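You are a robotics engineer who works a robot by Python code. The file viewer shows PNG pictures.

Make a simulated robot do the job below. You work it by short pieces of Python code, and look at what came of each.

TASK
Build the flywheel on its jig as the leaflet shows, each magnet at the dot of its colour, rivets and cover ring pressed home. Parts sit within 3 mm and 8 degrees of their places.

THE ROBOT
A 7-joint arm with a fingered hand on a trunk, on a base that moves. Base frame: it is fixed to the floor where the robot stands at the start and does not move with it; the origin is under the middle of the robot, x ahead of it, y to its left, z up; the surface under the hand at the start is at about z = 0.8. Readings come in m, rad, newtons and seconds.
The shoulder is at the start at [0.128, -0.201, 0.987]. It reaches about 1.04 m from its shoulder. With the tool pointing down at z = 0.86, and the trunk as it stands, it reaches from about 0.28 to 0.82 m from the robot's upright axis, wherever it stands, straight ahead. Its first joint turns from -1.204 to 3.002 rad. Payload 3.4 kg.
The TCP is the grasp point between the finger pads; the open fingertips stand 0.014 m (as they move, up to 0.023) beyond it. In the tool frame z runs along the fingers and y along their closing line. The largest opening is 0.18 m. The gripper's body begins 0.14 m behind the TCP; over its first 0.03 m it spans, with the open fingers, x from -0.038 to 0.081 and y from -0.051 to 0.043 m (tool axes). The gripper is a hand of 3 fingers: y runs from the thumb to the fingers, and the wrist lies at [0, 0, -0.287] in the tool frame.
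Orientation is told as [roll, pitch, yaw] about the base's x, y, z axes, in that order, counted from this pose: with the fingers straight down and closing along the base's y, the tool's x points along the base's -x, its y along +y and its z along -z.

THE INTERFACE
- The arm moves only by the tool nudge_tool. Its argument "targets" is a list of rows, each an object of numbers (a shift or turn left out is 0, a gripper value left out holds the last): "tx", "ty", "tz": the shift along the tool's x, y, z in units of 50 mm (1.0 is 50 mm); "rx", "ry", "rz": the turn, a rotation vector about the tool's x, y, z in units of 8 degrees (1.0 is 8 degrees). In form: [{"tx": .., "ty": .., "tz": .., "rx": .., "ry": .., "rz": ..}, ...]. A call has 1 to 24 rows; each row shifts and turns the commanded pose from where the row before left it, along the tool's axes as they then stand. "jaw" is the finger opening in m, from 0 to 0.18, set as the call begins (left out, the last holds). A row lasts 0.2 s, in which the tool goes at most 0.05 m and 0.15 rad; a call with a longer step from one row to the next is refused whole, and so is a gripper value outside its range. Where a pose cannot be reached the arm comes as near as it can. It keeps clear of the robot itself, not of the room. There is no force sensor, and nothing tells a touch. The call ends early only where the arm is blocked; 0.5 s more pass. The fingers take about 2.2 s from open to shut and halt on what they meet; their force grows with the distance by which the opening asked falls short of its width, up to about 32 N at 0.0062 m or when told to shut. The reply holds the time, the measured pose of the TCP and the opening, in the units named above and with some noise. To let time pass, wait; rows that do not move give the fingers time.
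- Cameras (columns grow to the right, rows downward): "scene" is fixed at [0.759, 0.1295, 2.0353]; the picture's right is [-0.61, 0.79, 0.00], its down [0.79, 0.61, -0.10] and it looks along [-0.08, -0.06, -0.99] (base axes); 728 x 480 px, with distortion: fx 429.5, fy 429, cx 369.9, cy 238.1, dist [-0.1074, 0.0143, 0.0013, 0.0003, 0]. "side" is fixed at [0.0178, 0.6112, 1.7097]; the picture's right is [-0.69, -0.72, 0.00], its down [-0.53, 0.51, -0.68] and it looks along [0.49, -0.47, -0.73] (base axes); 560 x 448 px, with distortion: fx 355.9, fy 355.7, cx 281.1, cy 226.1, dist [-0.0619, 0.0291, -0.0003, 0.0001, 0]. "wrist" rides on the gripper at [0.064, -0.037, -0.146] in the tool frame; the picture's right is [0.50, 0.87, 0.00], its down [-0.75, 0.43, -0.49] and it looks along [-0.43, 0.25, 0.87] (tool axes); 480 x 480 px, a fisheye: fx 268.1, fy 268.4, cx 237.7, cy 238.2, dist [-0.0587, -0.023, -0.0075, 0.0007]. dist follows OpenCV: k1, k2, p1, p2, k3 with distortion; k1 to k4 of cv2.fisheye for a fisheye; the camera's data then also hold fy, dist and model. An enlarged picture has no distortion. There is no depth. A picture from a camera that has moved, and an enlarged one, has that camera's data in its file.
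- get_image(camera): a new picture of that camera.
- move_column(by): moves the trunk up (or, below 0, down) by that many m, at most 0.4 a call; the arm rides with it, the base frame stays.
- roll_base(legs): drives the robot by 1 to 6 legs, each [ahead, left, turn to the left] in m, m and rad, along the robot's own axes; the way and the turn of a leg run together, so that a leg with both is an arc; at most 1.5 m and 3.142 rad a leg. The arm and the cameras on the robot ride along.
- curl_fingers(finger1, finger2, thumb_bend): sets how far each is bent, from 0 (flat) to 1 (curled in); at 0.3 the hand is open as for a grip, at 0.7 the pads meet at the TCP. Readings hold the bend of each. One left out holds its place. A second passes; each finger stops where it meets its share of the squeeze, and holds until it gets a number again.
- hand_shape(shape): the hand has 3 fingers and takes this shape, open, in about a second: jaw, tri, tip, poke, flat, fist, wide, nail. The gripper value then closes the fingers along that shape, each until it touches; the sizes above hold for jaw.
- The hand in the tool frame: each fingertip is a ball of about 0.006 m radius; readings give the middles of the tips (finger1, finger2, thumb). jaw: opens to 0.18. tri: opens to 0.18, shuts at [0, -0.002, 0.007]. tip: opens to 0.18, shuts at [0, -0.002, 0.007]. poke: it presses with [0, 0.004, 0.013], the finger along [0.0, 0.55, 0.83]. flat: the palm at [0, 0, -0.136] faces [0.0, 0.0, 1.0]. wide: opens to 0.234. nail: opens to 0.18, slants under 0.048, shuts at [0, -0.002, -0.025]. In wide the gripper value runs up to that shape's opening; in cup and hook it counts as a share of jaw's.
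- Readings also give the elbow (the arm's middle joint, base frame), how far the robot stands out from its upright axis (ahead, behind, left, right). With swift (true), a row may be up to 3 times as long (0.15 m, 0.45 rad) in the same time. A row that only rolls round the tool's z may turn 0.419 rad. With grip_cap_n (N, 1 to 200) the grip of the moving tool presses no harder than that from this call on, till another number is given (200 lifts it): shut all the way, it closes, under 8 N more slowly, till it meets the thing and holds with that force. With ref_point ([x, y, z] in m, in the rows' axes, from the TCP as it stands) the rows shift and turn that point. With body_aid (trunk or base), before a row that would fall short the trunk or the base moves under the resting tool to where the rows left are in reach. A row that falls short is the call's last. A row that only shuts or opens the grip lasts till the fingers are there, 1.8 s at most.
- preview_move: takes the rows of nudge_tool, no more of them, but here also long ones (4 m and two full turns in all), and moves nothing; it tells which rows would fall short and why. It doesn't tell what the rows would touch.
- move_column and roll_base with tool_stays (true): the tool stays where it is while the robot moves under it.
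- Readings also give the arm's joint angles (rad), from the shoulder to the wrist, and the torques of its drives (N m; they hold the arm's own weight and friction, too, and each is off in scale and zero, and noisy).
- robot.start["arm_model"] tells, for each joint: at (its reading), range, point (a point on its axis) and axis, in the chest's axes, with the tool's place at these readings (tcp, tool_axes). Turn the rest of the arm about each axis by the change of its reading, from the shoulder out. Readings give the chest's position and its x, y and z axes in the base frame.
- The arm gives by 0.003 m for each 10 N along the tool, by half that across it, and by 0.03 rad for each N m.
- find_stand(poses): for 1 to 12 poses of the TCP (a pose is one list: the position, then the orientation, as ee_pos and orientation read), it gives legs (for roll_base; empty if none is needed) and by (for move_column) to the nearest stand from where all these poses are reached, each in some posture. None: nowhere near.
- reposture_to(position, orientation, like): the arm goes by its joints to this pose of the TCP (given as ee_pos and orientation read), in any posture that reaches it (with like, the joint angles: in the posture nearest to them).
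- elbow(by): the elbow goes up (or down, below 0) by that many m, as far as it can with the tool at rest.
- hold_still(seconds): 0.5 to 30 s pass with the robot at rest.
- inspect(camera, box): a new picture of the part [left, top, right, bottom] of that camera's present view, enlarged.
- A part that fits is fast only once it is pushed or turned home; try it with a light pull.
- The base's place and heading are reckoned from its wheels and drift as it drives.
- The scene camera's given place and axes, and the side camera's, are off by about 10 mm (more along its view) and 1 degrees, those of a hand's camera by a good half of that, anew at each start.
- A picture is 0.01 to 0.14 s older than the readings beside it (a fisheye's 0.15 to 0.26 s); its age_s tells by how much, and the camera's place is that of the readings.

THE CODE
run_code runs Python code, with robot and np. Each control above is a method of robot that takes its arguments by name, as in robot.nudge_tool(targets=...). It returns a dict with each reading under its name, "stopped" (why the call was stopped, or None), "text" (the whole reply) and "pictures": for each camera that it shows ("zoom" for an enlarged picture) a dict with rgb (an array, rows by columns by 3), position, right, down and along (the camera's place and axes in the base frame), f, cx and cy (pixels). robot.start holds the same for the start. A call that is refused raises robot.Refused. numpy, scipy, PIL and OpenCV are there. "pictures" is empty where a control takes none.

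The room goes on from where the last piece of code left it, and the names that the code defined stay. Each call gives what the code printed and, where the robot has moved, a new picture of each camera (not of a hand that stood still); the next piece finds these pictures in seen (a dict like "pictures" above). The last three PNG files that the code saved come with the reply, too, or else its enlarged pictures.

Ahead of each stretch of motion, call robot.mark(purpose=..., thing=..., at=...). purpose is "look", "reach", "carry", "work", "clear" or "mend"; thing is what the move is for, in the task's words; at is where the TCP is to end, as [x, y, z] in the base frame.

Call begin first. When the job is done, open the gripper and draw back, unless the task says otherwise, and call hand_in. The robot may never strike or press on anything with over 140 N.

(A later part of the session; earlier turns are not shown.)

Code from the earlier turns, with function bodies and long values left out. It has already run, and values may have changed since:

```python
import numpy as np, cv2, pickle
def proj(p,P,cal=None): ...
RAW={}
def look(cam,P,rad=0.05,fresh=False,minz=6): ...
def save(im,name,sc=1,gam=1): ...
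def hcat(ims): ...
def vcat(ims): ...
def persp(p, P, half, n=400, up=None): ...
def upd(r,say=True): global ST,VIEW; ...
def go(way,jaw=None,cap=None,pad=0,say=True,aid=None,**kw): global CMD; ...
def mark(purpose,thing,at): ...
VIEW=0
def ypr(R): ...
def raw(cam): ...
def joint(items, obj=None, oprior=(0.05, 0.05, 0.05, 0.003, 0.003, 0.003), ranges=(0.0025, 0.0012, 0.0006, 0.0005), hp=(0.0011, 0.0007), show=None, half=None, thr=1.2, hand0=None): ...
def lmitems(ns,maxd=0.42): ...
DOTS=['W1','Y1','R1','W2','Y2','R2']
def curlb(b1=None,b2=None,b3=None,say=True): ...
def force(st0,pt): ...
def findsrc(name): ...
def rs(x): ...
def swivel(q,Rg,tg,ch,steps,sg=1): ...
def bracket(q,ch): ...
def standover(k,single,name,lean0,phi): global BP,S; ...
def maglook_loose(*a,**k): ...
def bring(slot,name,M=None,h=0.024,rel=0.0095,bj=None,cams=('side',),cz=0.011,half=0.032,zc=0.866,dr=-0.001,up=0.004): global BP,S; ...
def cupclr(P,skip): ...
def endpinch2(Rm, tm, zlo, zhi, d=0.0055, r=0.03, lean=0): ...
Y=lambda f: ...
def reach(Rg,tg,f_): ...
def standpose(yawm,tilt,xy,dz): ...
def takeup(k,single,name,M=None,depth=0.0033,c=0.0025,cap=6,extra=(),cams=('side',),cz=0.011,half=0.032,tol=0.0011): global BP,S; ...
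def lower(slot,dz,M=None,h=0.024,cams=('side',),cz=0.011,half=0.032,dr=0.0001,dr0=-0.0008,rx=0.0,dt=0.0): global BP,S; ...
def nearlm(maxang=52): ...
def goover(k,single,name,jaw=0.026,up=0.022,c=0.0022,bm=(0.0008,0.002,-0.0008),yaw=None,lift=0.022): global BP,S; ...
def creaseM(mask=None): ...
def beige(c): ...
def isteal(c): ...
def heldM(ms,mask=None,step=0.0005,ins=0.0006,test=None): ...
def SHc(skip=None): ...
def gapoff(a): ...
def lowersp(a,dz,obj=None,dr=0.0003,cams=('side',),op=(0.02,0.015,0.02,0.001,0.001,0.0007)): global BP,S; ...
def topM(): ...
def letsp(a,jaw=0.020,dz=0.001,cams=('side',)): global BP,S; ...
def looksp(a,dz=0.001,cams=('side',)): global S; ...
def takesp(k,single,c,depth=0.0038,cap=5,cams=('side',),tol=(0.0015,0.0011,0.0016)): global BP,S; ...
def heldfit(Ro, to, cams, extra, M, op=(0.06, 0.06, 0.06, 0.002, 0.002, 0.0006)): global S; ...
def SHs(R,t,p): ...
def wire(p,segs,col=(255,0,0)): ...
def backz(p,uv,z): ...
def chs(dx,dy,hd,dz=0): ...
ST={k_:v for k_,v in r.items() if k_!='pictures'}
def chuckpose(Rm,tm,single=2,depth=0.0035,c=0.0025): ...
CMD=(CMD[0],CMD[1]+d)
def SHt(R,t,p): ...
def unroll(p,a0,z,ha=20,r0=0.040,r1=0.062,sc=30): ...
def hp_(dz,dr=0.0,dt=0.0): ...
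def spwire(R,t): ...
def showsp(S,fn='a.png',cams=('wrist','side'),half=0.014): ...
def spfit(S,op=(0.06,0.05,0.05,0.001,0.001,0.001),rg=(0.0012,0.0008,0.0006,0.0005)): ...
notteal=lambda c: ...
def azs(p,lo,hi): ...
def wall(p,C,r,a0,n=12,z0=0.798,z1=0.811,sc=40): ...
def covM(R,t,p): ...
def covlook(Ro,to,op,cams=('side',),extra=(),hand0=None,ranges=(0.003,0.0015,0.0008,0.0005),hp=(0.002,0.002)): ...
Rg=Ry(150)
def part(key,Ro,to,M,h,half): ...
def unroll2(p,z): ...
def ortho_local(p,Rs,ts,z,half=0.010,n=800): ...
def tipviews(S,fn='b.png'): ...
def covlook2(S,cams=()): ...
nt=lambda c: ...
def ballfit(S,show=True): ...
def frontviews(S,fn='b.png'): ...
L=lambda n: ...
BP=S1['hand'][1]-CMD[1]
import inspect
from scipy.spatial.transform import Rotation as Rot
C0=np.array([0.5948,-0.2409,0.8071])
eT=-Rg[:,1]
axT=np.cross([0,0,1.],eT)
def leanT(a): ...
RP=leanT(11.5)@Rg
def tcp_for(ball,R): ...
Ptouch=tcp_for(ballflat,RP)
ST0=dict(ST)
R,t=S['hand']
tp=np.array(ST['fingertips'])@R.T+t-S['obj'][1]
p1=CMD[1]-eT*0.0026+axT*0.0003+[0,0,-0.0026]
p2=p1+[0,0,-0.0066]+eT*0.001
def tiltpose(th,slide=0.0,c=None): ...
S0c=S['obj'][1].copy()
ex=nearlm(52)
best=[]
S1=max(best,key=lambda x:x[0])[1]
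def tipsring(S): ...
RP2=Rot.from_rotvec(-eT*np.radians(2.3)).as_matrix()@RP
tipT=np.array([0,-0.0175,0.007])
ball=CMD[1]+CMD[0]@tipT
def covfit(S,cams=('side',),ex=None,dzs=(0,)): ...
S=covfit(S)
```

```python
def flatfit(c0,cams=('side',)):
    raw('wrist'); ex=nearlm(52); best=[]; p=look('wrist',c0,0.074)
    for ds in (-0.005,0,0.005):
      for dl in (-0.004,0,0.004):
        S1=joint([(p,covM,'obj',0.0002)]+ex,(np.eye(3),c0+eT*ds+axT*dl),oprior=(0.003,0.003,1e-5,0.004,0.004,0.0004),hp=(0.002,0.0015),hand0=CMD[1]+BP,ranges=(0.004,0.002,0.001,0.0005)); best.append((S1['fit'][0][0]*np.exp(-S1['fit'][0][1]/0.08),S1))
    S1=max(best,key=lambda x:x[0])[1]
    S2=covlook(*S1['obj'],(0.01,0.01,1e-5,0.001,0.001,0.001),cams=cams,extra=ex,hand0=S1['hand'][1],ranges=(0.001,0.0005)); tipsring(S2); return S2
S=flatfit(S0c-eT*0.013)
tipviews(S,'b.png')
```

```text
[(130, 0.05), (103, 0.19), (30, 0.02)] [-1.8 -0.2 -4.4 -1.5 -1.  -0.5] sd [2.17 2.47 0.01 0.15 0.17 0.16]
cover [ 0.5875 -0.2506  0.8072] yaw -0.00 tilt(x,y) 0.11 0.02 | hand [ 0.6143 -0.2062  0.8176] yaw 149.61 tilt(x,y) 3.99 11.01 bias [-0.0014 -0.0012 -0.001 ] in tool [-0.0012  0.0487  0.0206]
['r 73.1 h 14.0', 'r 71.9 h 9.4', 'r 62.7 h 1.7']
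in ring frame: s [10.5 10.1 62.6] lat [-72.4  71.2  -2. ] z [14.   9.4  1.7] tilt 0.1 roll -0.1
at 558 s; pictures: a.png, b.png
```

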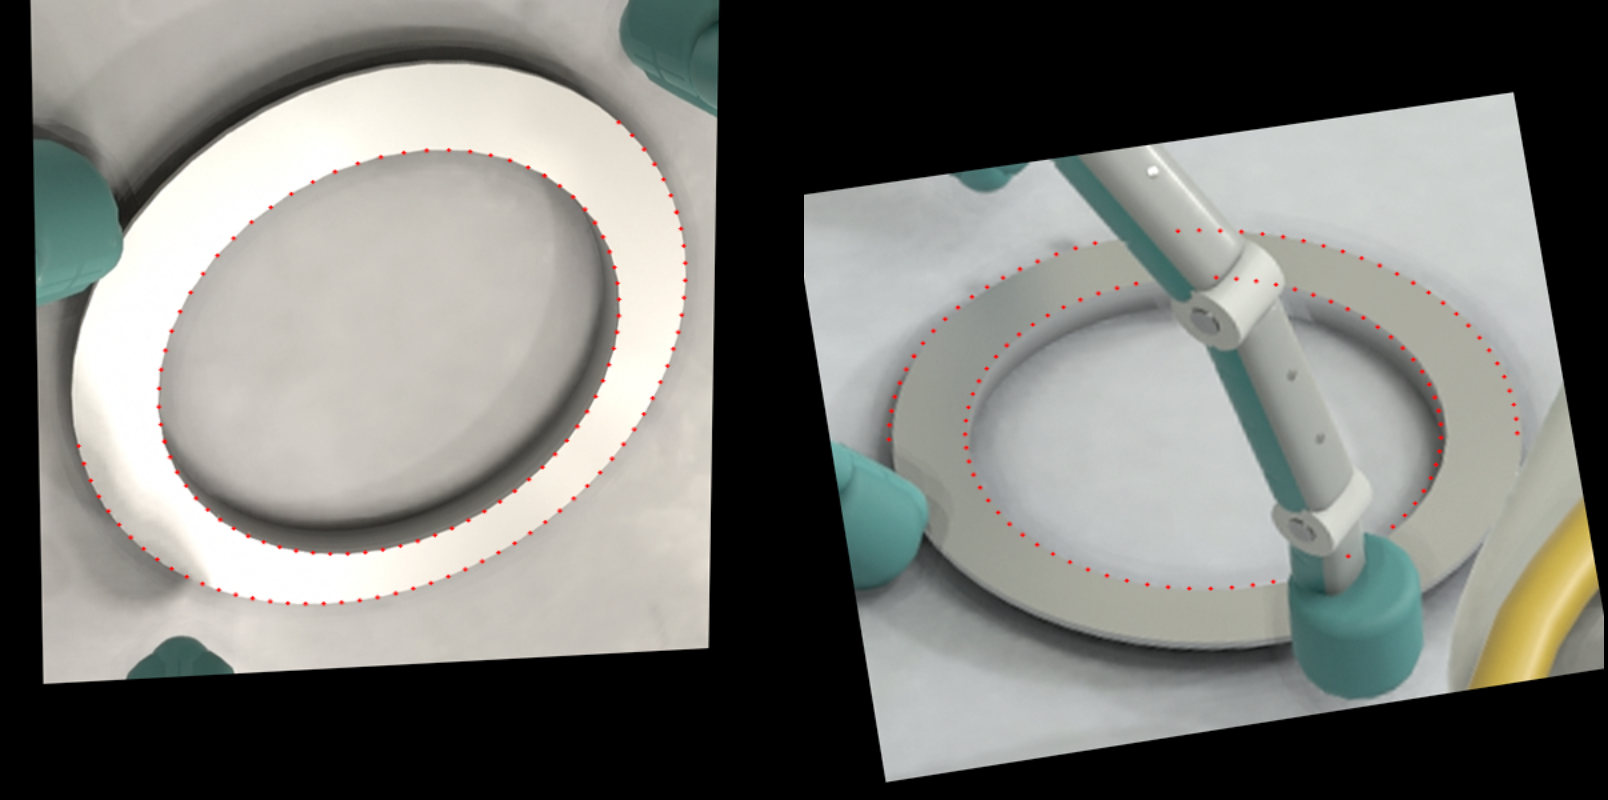

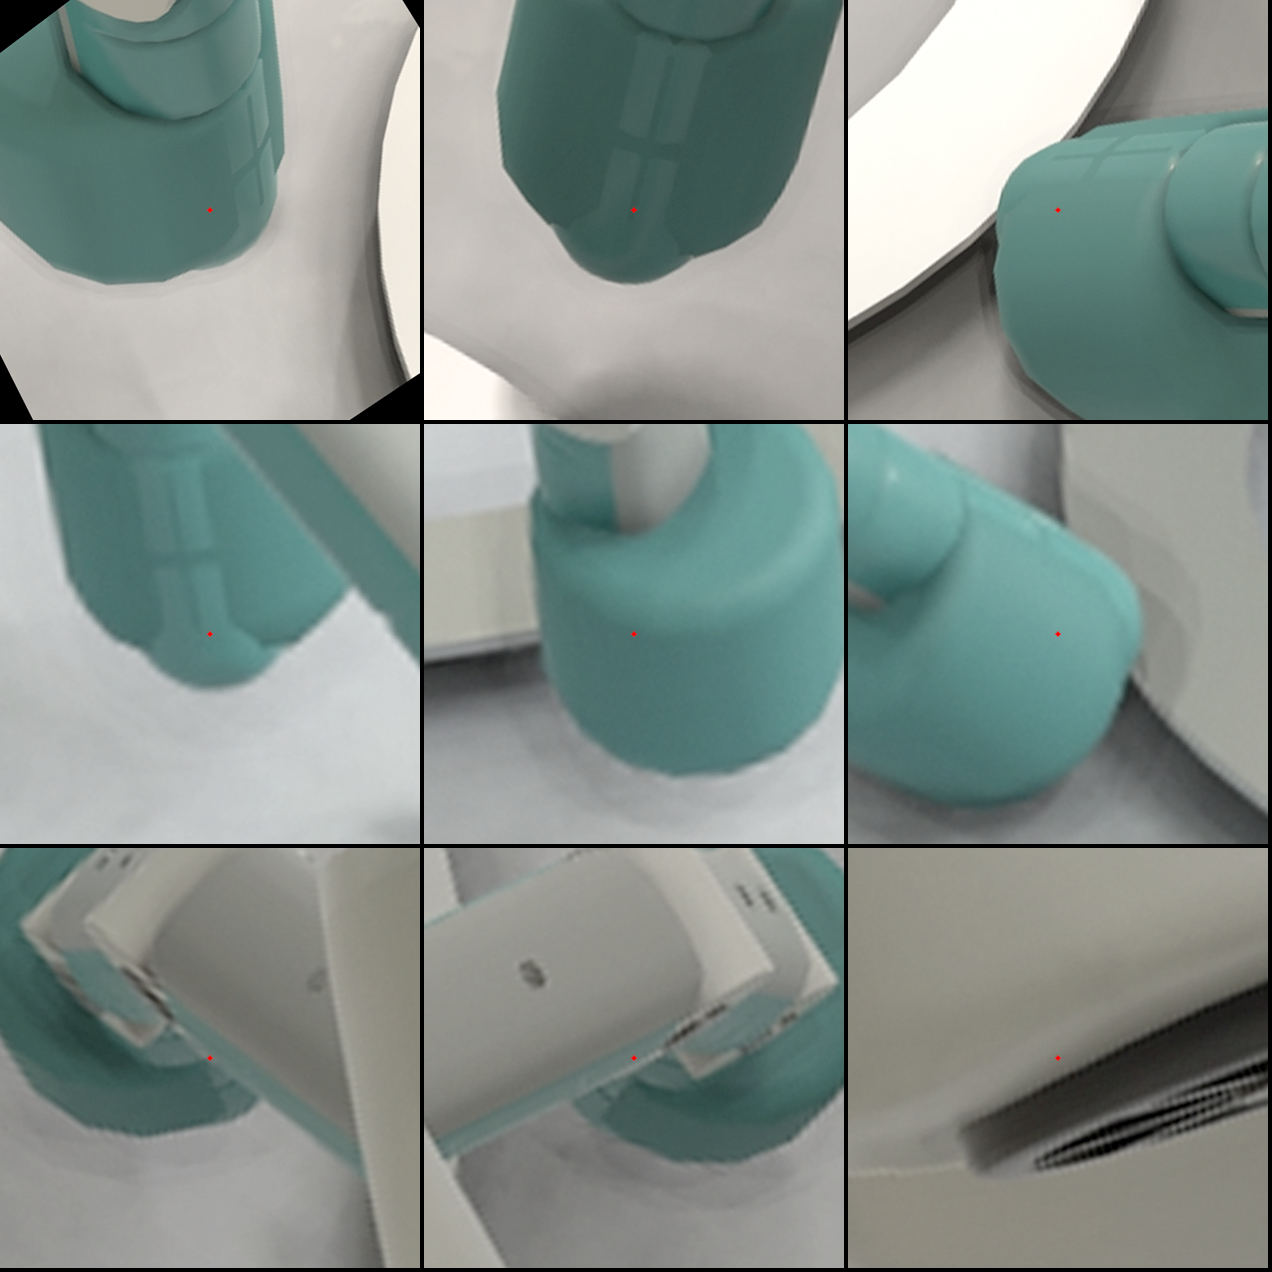

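```python
S0c=S['obj'][1].copy(); S0c[2]=0.8071
BP=np.array([-0.0016,-0.0012,-0.0006])
RP=leanT(9.5)@Rg
tipT=np.array([0.0003,-0.0124,0.007])
hov=tcp_for(S0c+eT*0.054+[0,0,0.0095],RP)-BP
mark('mend','cover ring',list(np.round(hov+BP-[0,0,0.008],4)))
go([(CMD[1]+[0,0,0.009]+eT*0.001,CMD[0],0.25),(hov+[0,0,0.002],RP,0.2),(hov,RP,0.1)],rnd=0.003,pad=3)
ST0=dict(ST)
S=flatfit(S0c)
```

```text
t=559.7 pos [ 0.6114 -0.2125  0.8263] yaw 150.00 | err mm [ 1.1 -0.4  0.1] mrad [-2.8  1.6  0. ] w 0.0753 stop None
   q [1.002, 1.761, -1.428, 1.253, -1.484, 1.227, -1.178] tips [[71.6, 40.5, 7.5], [-72.0, 41.5, 6.7], [-0.3, -12.5, 6.3]] bend [0.36, 0.36, 0.67]
[(130, 0.05), (99, 0.11), (23, 0.04), (30, 0.02)] [-1.  -1.4 -4.1 -2.7 -0.  -0.3] sd [2.17 2.3  0.01 0.12 0.13 0.12]
cover [ 0.587  -0.251   0.8069] yaw -0.00 tilt(x,y) 0.07 0.02 | hand [ 0.6087 -0.2135  0.8255] yaw 149.78 tilt(x,y) 4.74 8.44 bias [-0.0016 -0.0014 -0.0006] in tool [0.0001 0.0396 0.0257]
['r 71.5 h 18.3', 'r 72.2 h 18.8', 'r 54.6 h 10.3']
in ring frame: s [ 1.9  1.6 54.6] lat [-71.5  72.1   0.2] z [18.3 18.8 10.3] tilt 0.1 roll -0.0
at 560 s; pictures: scene, wrist, side, a.png
```

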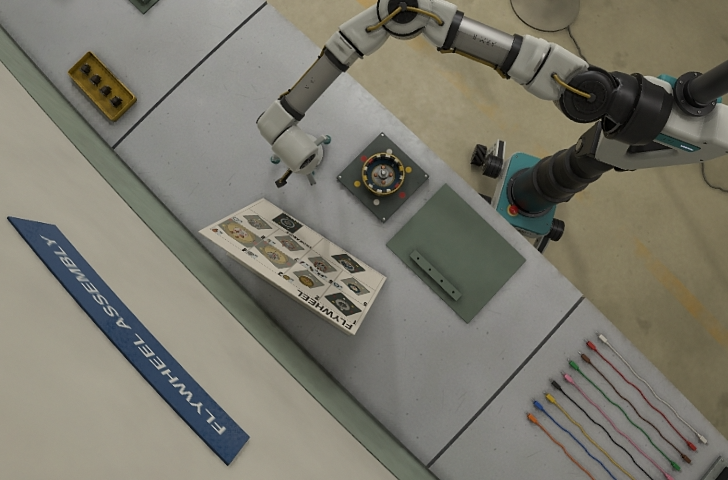

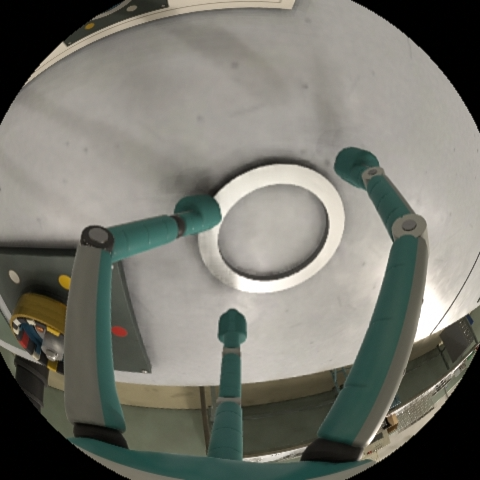

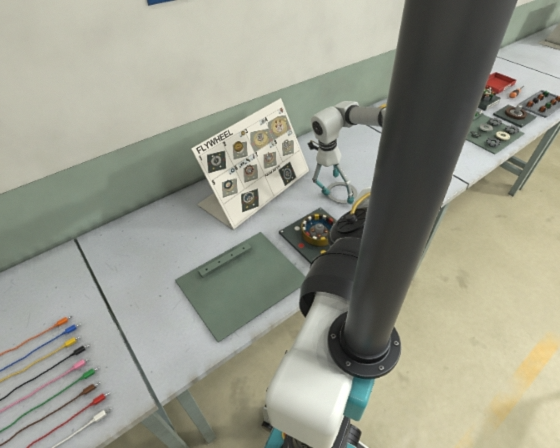

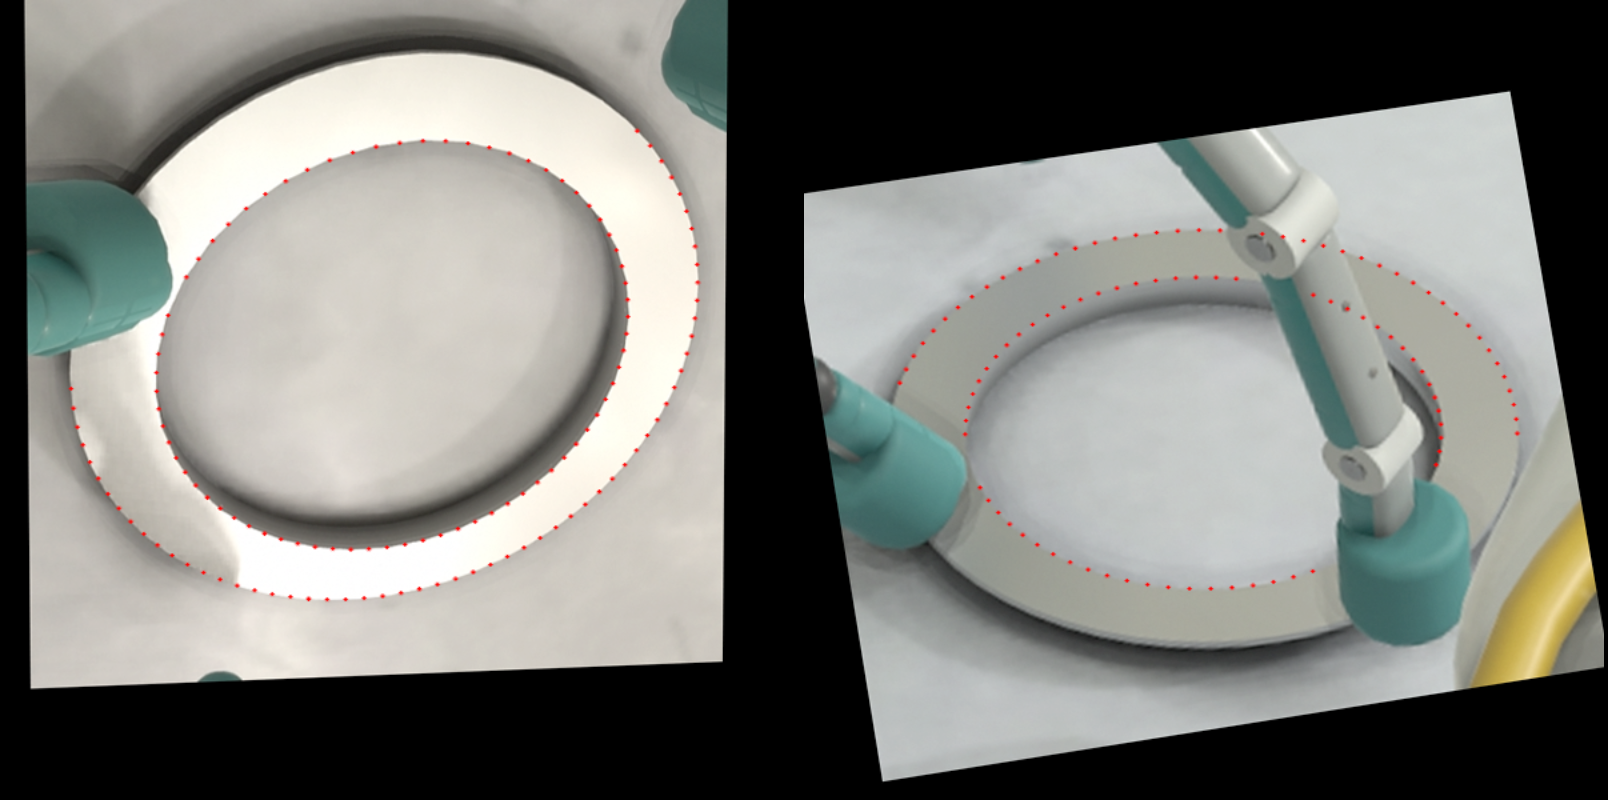

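```python
S0c=S['obj'][1].copy(); S0c[2]=0.8071
p2=CMD[1]+[0,0,-0.0085]-eT*0.0004
go([(p2,RP,0.07)],pad=2)
print(force(ST0,tipT))
raw('wrist'); ex=nearlm(52); best=[]; p=look('wrist',tiltpose(18)[1],0.076)
for th in (8,13,18,23):
    Ro,to=tiltpose(th)
    S1=joint([(p,covM,'obj',0.0002)]+ex,(Ro,to),oprior=(0.08,0.08,0.002,0.003,0.003,0.004),hp=(0.002,0.0015),hand0=CMD[1]+BP,ranges=(0.004,0.002,0.001,0.0005))
    print(th,S1['fit'][0],S1['obj'][1],ypr(S1['obj'][0])); best.append((S1['fit'][0][0]*np.exp(-S1['fit'][0][1]/0.08),S1))
S1=max(best,key=lambda x:x[0])[1]
S=covlook(*S1['obj'],(0.03,0.03,0.002,0.001,0.001,0.002),cams=('side',),extra=ex,hand0=S1['hand'][1],ranges=(0.001,0.0005)); tipsring(S)
```

```text
t=561.4 pos [ 0.611  -0.2124  0.8185] yaw 150.00 | err mm [0.9 0.  0.8] mrad [-1.9  1.1  0. ] w 0.0753 stop None
   q [0.993, 1.751, -1.44, 1.241, -1.471, 1.208, -1.183] tips [[71.6, 40.5, 7.5], [-72.0, 41.5, 6.7], [0.2, -13.1, 4.9]] bend [0.36, 0.36, 0.66]
(array([0.6486, 0.8255, 2.9549]), array([-1. , -0.3, -1.3, -0. , -0.6,  0.2,  0. ]))
8 (110, 0.4) [ 0.5872 -0.2482  0.8147] yaw -0.13 tilt(x,y) 1.99 7.24
13 (103, 0.18) [ 0.5889 -0.2471  0.819 ] yaw -0.43 tilt(x,y) 4.41 14.92
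18 (129, 0.05) [ 0.5891 -0.2465  0.8215] yaw -0.29 tilt(x,y) 8.28 17.75
23 (129, 0.04) [ 0.5891 -0.2464  0.8215] yaw -0.37 tilt(x,y) 8.26 17.77
[(120, 0.05), (66, 0.23), (27, 0.04), (30, 0.02)] [-0.4  1.5  0.3 -1.2  0.6 -1.6] sd [3.   2.9  2.   0.12 0.14 0.14]
cover [ 0.5892 -0.2464  0.8215] yaw -0.39 tilt(x,y) 8.15 17.70 | hand [ 0.6094 -0.2127  0.8175] yaw 149.97 tilt(x,y) 4.77 8.34 bias [-0.0007 -0.0003 -0.0002] in tool [-0.0006  0.0393  0.0026]
['r 72.0 h -7.3', 'r 71.5 h -2.3', 'r 52.0 h 6.9']
in ring frame: s [ 0.6 -2.2 52. ] lat [-72.   71.4  -0.4] z [-7.3 -2.3  6.9] tilt 19.8 roll 1.8
at 561 s; pictures: scene, wrist, side, a.png
```

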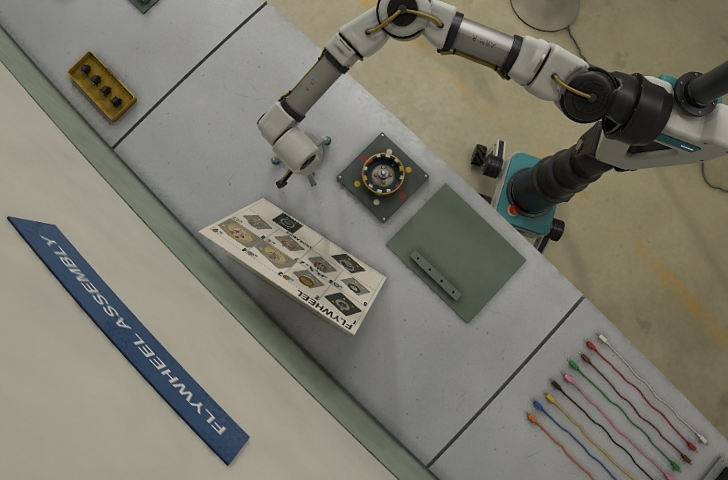

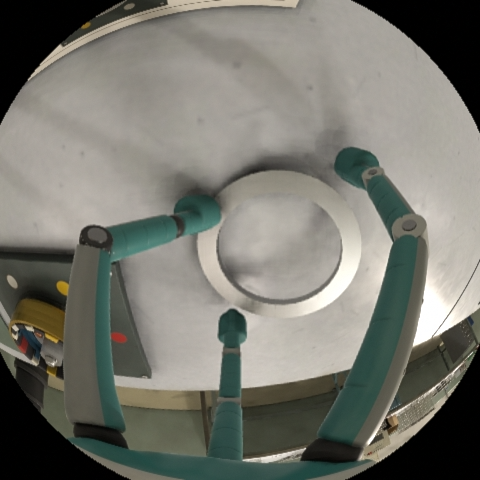

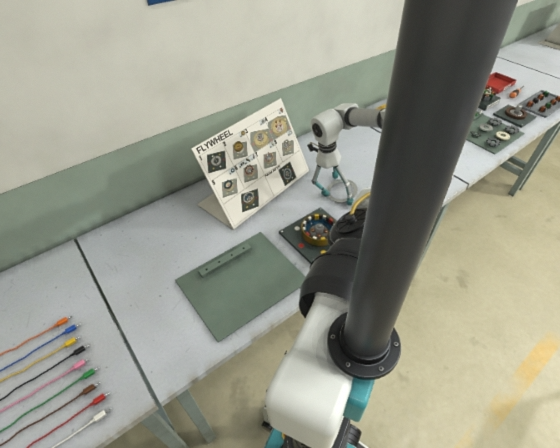

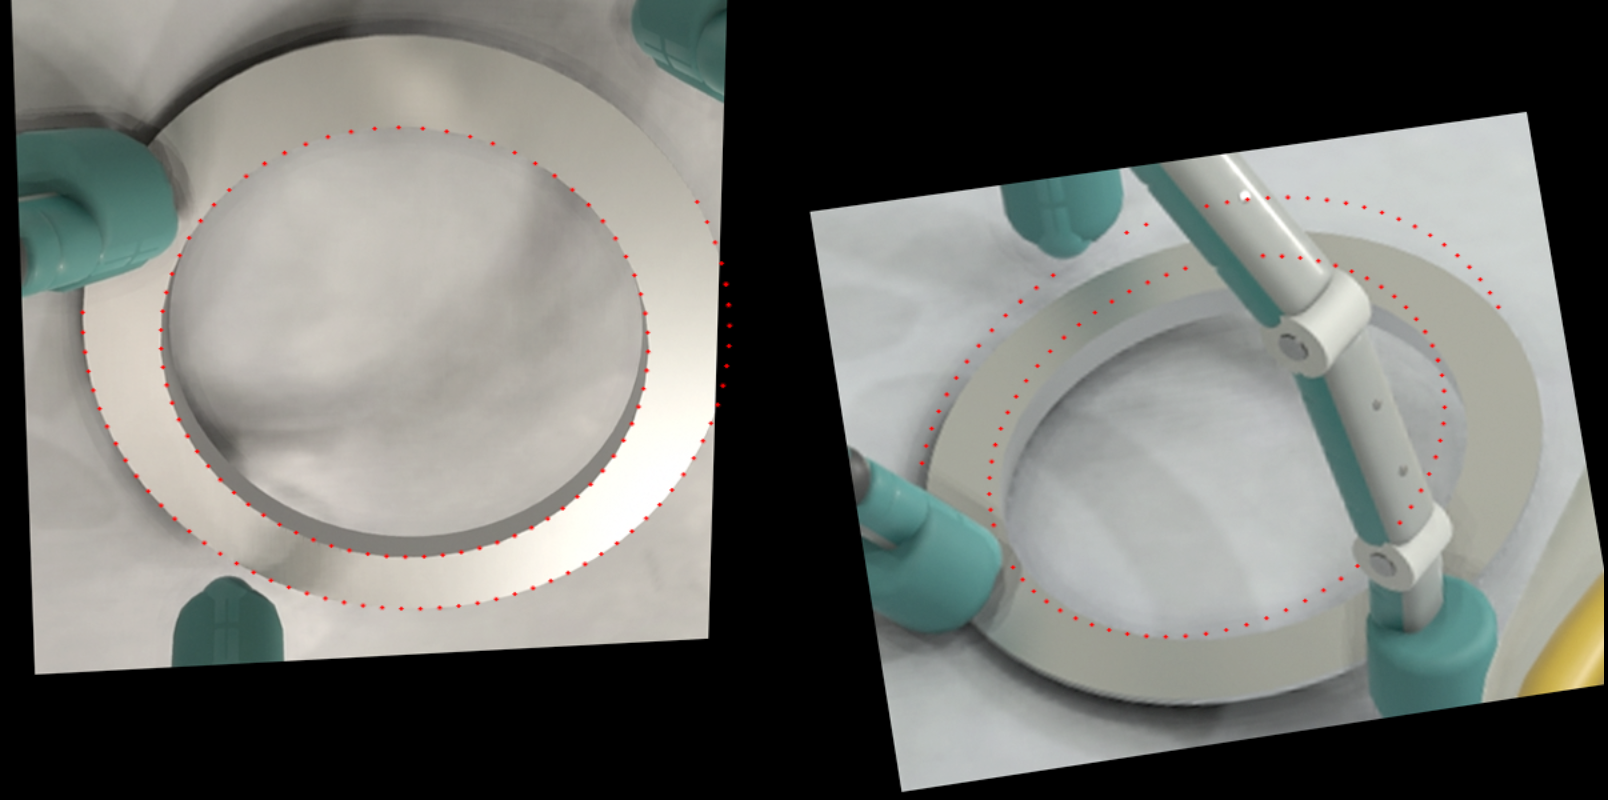

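```python
print({c:(RAW[c].get('age_s')) for c in RAW})
r=robot.get_image(camera='wrist'); print(r['clock'] if 'clock' in r else r['text'][:200], r['pictures']['wrist']['age_s'])
VIEW+=1; RAW.clear()
raw('wrist'); raw('side'); raw('scene')
c=tiltpose(15)[1]
ims=[persp(look(cm,c,0.08),c,0.08,600,up=[0,0,1] if cm=='side' else None)['rgb'] for cm in ('wrist','side','scene')]
save(hcat(ims),'a.png',gam=0.8)
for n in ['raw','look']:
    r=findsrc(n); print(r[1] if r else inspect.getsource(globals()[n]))
```

```text
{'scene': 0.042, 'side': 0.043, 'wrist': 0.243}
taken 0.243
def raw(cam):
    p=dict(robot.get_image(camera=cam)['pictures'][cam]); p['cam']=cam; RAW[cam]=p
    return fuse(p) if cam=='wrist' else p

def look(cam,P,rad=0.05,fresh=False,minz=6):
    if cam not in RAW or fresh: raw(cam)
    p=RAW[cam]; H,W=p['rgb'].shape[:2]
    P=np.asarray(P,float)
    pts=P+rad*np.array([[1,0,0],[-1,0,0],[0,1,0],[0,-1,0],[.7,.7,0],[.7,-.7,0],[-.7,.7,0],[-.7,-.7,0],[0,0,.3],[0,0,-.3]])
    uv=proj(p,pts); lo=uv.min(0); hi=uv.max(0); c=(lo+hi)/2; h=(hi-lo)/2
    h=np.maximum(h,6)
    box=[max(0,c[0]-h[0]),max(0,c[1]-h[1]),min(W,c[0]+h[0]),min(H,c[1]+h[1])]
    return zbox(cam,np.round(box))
at 561 s; pictures: a.png
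```

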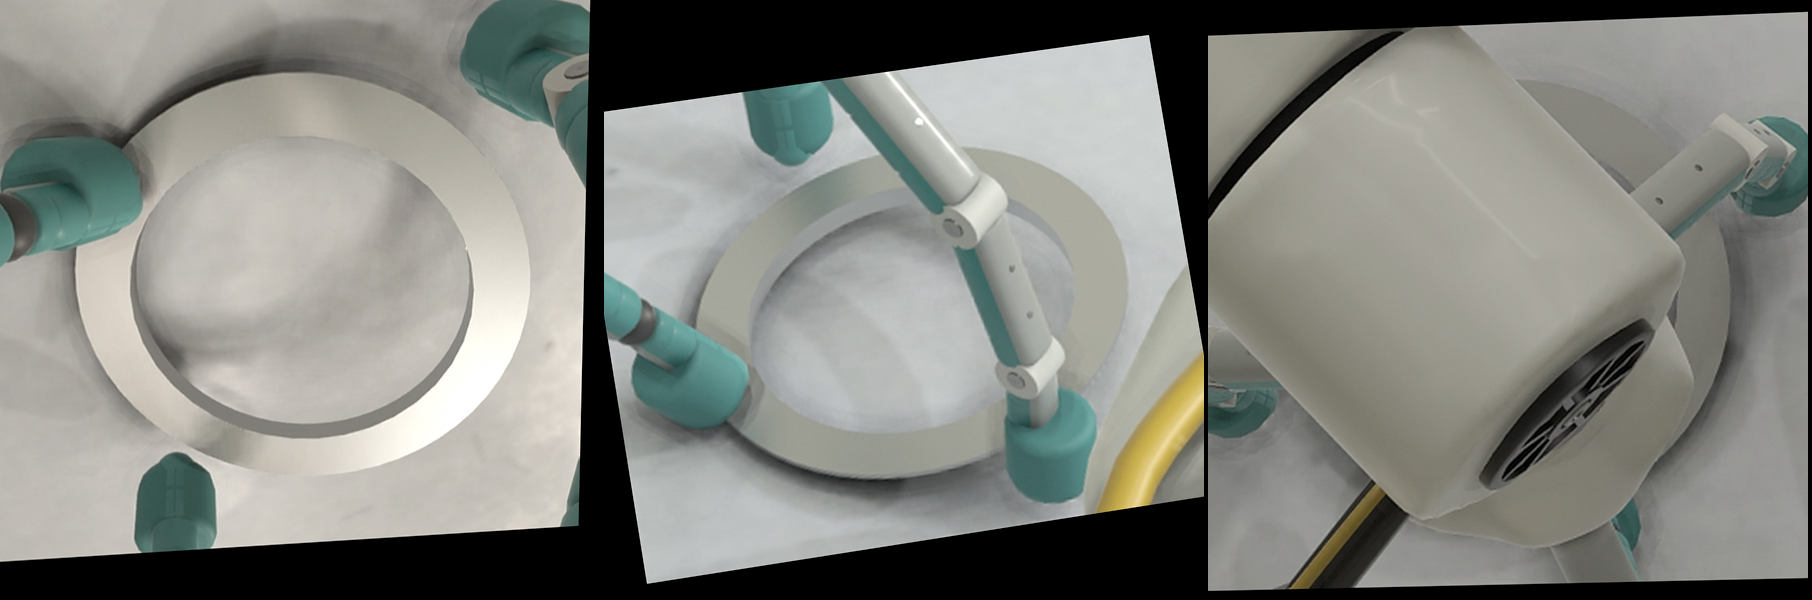

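```python
Sw=S; best=[]; p=look('side',tiltpose(15)[1],0.076)
for th in (10,13,16,19):
  for sl in (0,-0.002,-0.004,-0.006):
    Ro,to=tiltpose(th,sl)
    S1=joint([(p,covM,'obj',0.0003)],(Ro,to),oprior=(0.08,0.08,0.002,0.003,0.003,0.002),ranges=(0.003,0.002,0.001,0.0005))
    best.append((S1['fit'][0][0]*np.exp(-S1['fit'][0][1]/0.15),S1,th,sl))
best.sort(key=lambda x:-x[0])
for b_ in best[:5]:
    Ro,to=b_[1]['obj']; th=np.degrees(np.arcsin(Ro[:,2]@eT)); d=to-tiltpose(th)[1]
    print(b_[2:],b_[1]['fit'],to,'tilt %.1f roll %.1f'%(th,np.degrees(np.arcsin(Ro[:,2]@axT))),'slide s,lat,z',np.round([d@eT*1000,d@axT*1000,d[2]*1000],1))
sh=[]; joint([(p,covM,'obj',0.0003)],best[0][1]['obj'],ranges=(0.0005,),show=sh,half=0.075); save(sh[0],'a.png')
Ro,to=Sw['obj']; th=np.degrees(np.arcsin(Ro[:,2]@eT)); d=to-tiltpose(th)[1]; print('wrist',th,np.round([d@eT*1000,d@axT*1000,d[2]*1000],1))
```

```text
(13, 0) [(105, 0.07)] [ 0.5872 -0.2487  0.8171] tilt 12.7 roll 1.1 slide s,lat,z [-0.6  1.  -0.1]
(13, -0.002) [(105, 0.08)] [ 0.5873 -0.2489  0.8169] tilt 12.7 roll 1.2 slide s,lat,z [-0.7  0.8 -0.3]
(13, -0.004) [(105, 0.08)] [ 0.5874 -0.2492  0.8166] tilt 12.7 roll 1.2 slide s,lat,z [-0.8  0.5 -0.5]
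(16, 0) [(105, 0.08)] [ 0.5865 -0.2477  0.8181] tilt 12.7 roll 1.0 slide s,lat,z [0.  2.1 1. ]
(10, 0) [(106, 0.09)] [ 0.5878 -0.2498  0.816 ] tilt 12.7 roll 1.2 slide s,lat,z [-1.1 -0.2 -1.2]
wrist 19.791394022471735 [ 0.1  0.4 -0.9]
at 561 s; pictures: a.png
```

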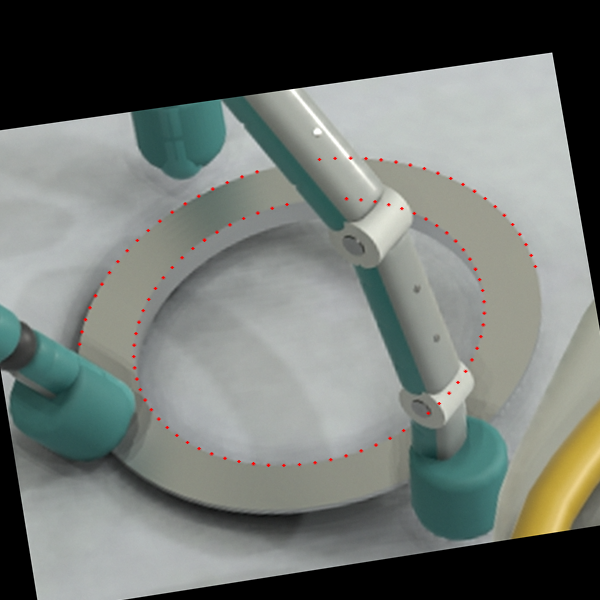

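```python
upd(robot.hold_still(seconds=0.5))
def tiltfit(cam,ths=(0,5,10,15,20),sls=(0,-0.004,-0.008)):
    raw(cam); ex=nearlm(52) if cam=='wrist' else []; best=[]; p=look(cam,tiltpose(12)[1],0.08)
    for th in ths:
      for sl in sls:
        S1=joint([(p,covM,'obj',0.0002 if cam=='wrist' else 0.0003)]+ex,tiltpose(th,sl),oprior=(0.08,0.08,0.002,0.003,0.003,0.003),hp=(0.002,0.0015),hand0=CMD[1]+BP,ranges=(0.004,0.002,0.001,0.0005))
        best.append((S1['fit'][0][0]*np.exp(-S1['fit'][0][1]/0.12),S1))
    S1=max(best,key=lambda x:x[0])[1]; Ro,to=S1['obj']; th=np.degrees(np.arcsin(Ro[:,2]@eT)); d=to-tiltpose(th)[1]
    print(cam,S1['fit'][0],to,'tilt %.1f roll %.1f'%(th,np.degrees(np.arcsin(Ro[:,2]@axT))),'slide s,lat,z',np.round([d@eT*1000,d@axT*1000,d[2]*1000],1))
    R,t=S1['hand']; S1['RI']=(R.T@Ro,R.T@(to-t))
    return S1
S=tiltfit('wrist'); tipsring(S); S2=tiltfit('side'); print(force(ST0,tipT))
```

```text
t=562.0 pos [ 0.611  -0.2126  0.8185] yaw 150.00 | err mm [ 0.9 -0.2  0.8] mrad [-1.9  1.1  0. ] w 0.0737 stop None
   q [0.993, 1.751, -1.44, 1.241, -1.473, 1.208, -1.183] tips [[71.6, 40.5, 7.5], [-72.0, 41.5, 6.7], [-0.3, -11.1, 8.0]] bend [0.36, 0.36, 0.68]
wrist (131, 0.05) [ 0.5866 -0.2494  0.8199] tilt 17.6 roll 1.2 slide s,lat,z [-3.   1.2 -1. ]
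in ring frame: s [ 2.9  1.2 53.7] lat [-73.1  70.5  -1.1] z [-3.9 -0.4  4.2] tilt 17.6 roll 1.2
side (104, 0.07) [ 0.5863 -0.2487  0.8224] tilt 20.8 roll 1.5 slide s,lat,z [-3.8  1.7 -0.7]
(array([0.1875, 1.0896, 2.7319]), array([-0.6, -0.3, -1.2, -0.3, -0.6,  0.1, -0.1]))
at 562 s; pictures: scene, wrist, side, 3268_zoom.png, 3269_zoom.png, 3271_zoom.png
```

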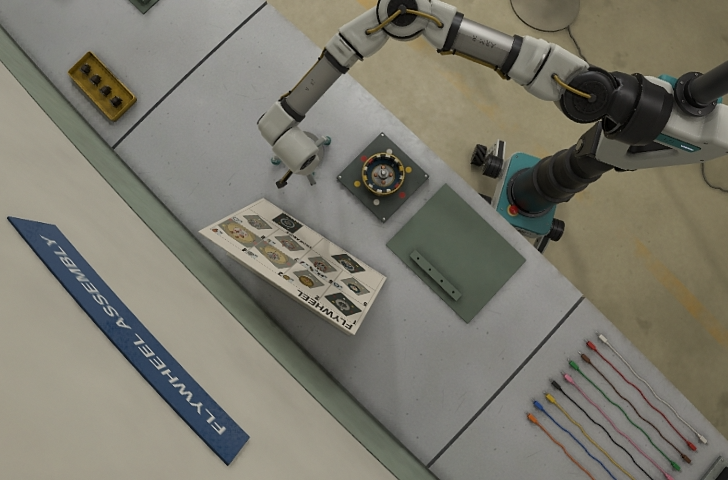

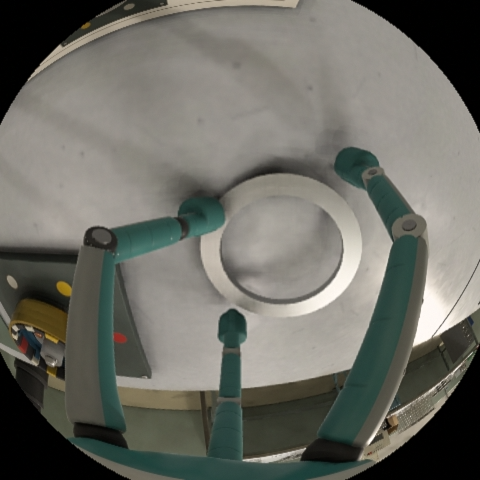

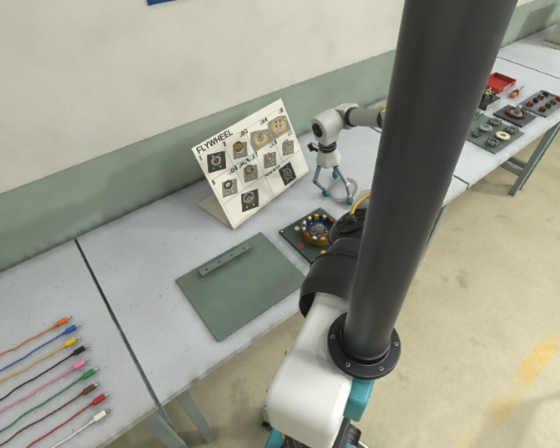

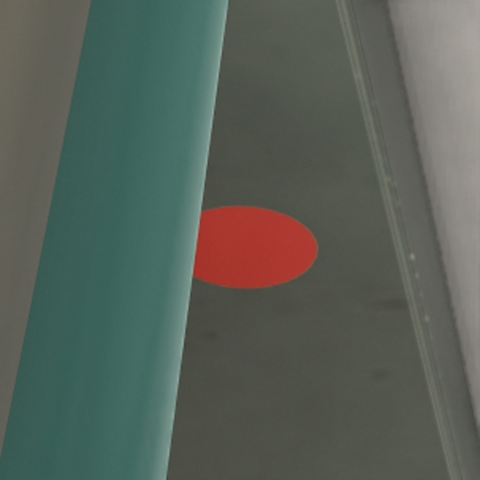

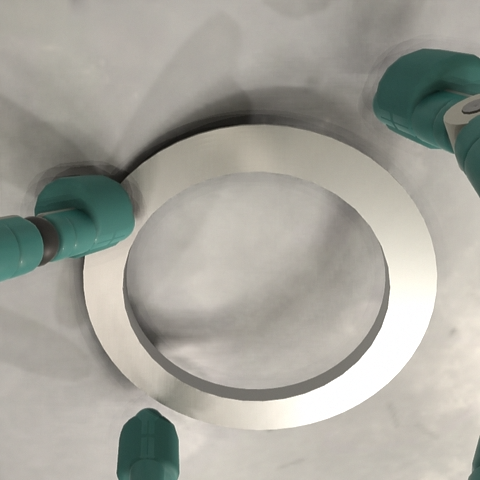

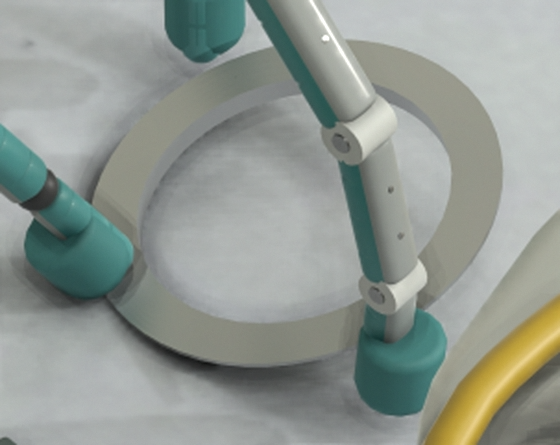

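```python
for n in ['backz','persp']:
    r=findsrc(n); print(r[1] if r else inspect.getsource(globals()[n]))
sh=[]; E={}
for cam,ys in (('scene',(-0.30,-0.2,0.05,0.3)),('side',(-0.45,0.3)),('wrist',(-0.25,))):
    for y in ys:
        c=np.array([0.37-0.085*(y+0.05),y,0.8003]); p=look(cam,c,0.07)
        if cam=='wrist': p['adj']=S['adj']
        g=np.linspace(-0.06,0.06,481); X,Y=np.meshgrid(c[0]+g,c[1]-g); P=np.stack([X,Y,np.full_like(X,0.8003)],-1).reshape(-1,3)
        uv=proj(p,P).reshape(481,481,2).astype(np.float32); im=cv2.remap(p['rgb'],uv[...,0],uv[...,1],cv2.INTER_CUBIC)
        E[(cam,y)]=(im.copy(),c)
        for k in range(0,481,40): im[235:246,k]=(255,0,0)
        cv2.putText(im,'%s y%.2f x%.3f'%(cam,y,c[0]),(5,20),0,0.6,(255,0,0),2); sh.append(im)
sh.append(np.zeros_like(sh[0]))
save(vcat([hcat(sh[:4]),hcat(sh[4:8])]),'a.png')
```

```text
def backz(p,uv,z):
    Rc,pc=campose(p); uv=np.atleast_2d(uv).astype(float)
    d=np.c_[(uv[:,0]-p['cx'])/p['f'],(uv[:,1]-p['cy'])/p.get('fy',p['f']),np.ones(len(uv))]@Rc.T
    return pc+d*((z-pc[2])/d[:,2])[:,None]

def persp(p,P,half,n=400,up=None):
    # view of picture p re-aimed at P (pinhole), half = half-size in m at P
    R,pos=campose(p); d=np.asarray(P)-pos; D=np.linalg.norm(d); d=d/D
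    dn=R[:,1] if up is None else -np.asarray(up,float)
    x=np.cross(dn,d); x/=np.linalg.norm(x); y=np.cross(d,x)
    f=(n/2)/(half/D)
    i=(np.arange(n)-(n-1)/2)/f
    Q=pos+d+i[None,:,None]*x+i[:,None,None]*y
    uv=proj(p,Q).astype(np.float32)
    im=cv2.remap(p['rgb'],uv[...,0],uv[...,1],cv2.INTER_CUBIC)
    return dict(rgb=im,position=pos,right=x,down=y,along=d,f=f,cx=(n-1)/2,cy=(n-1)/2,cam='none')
at 562 s; pictures: a.png
```

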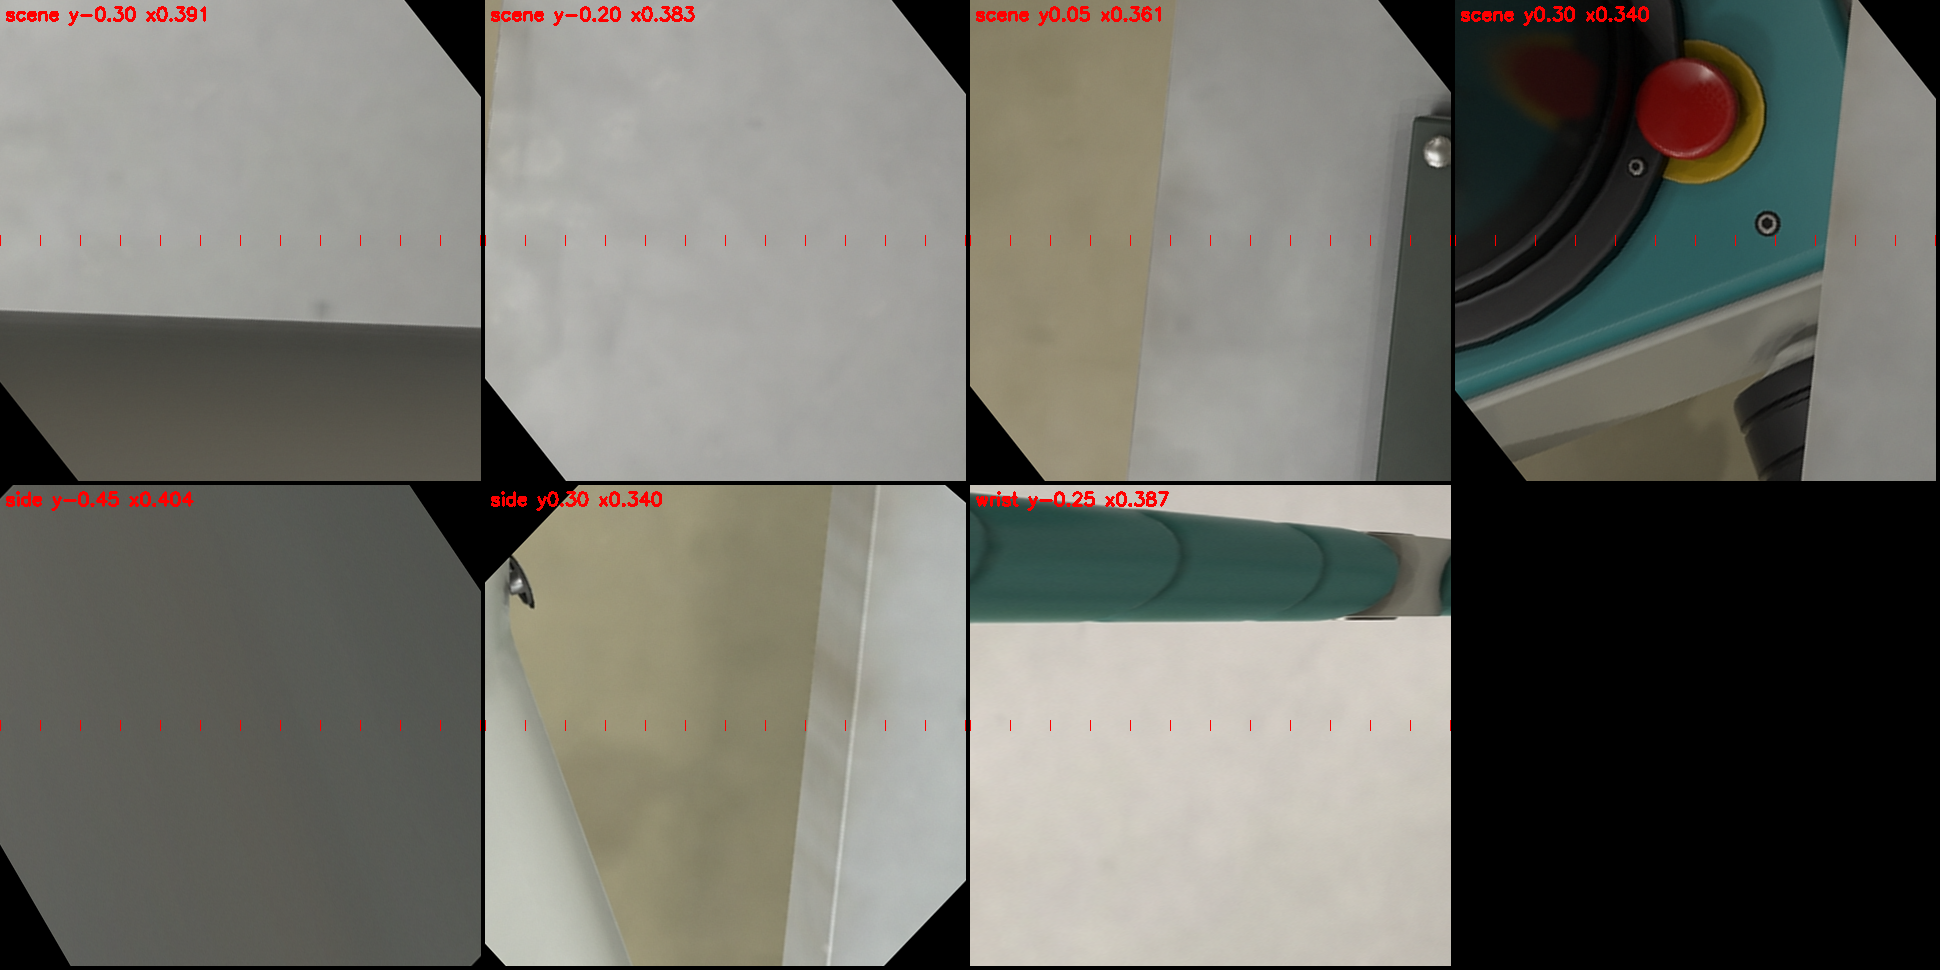

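```python
mark('mend','cover ring',[0.585,-0.253,0.83])
go([(CMD[1]+[0,0,0.006],RP,0.12),(CMD[1]+[0,0,0.02]-eT*0.006,leanT(7)@Rg,0.4)],rnd=0.003,pad=1)
S=flatfit(S0c-eT*0.005)
```

```text
t=563.1 pos [ 0.6067 -0.2196  0.8364] yaw 150.05 | err mm [-0.4 -2.  -1.3] mrad [-1.2 -0.5  1. ] w 0.0753 stop None
   q [1.004, 1.796, -1.438, 1.246, -1.415, 1.208, -1.239] tips [[71.6, 40.5, 7.5], [-72.0, 41.5, 6.7], [0.2, -13.1, 7.3]] bend [0.36, 0.36, 0.67]
[(126, 0.06), (83, 0.21), (25, 0.15), (7, 0.2)] [-0.7 -1.9  2.5 -3.6  0.4 -2.6] sd [2.44 2.65 0.01 0.17 0.17 0.16]
cover [ 0.5823 -0.2547  0.8075] yaw 0.00 tilt(x,y) -0.36 -0.60 | hand [ 0.603  -0.219   0.8335] yaw 150.18 tilt(x,y) 3.24 6.20 bias [-0.0041 -0.0013 -0.0042] in tool [-0.0003  0.0378  0.0308]
['r 71.8 h 23.8', 'r 71.8 h 24.1', 'r 53.6 h 16.5']
in ring frame: s [ 0.7 -0.7 53.6] lat [-71.8  71.8  -0.3] z [23.8 24.1 16.5] tilt -0.7 roll 0.0
at 563 s; pictures: scene, wrist, side, a.png
```

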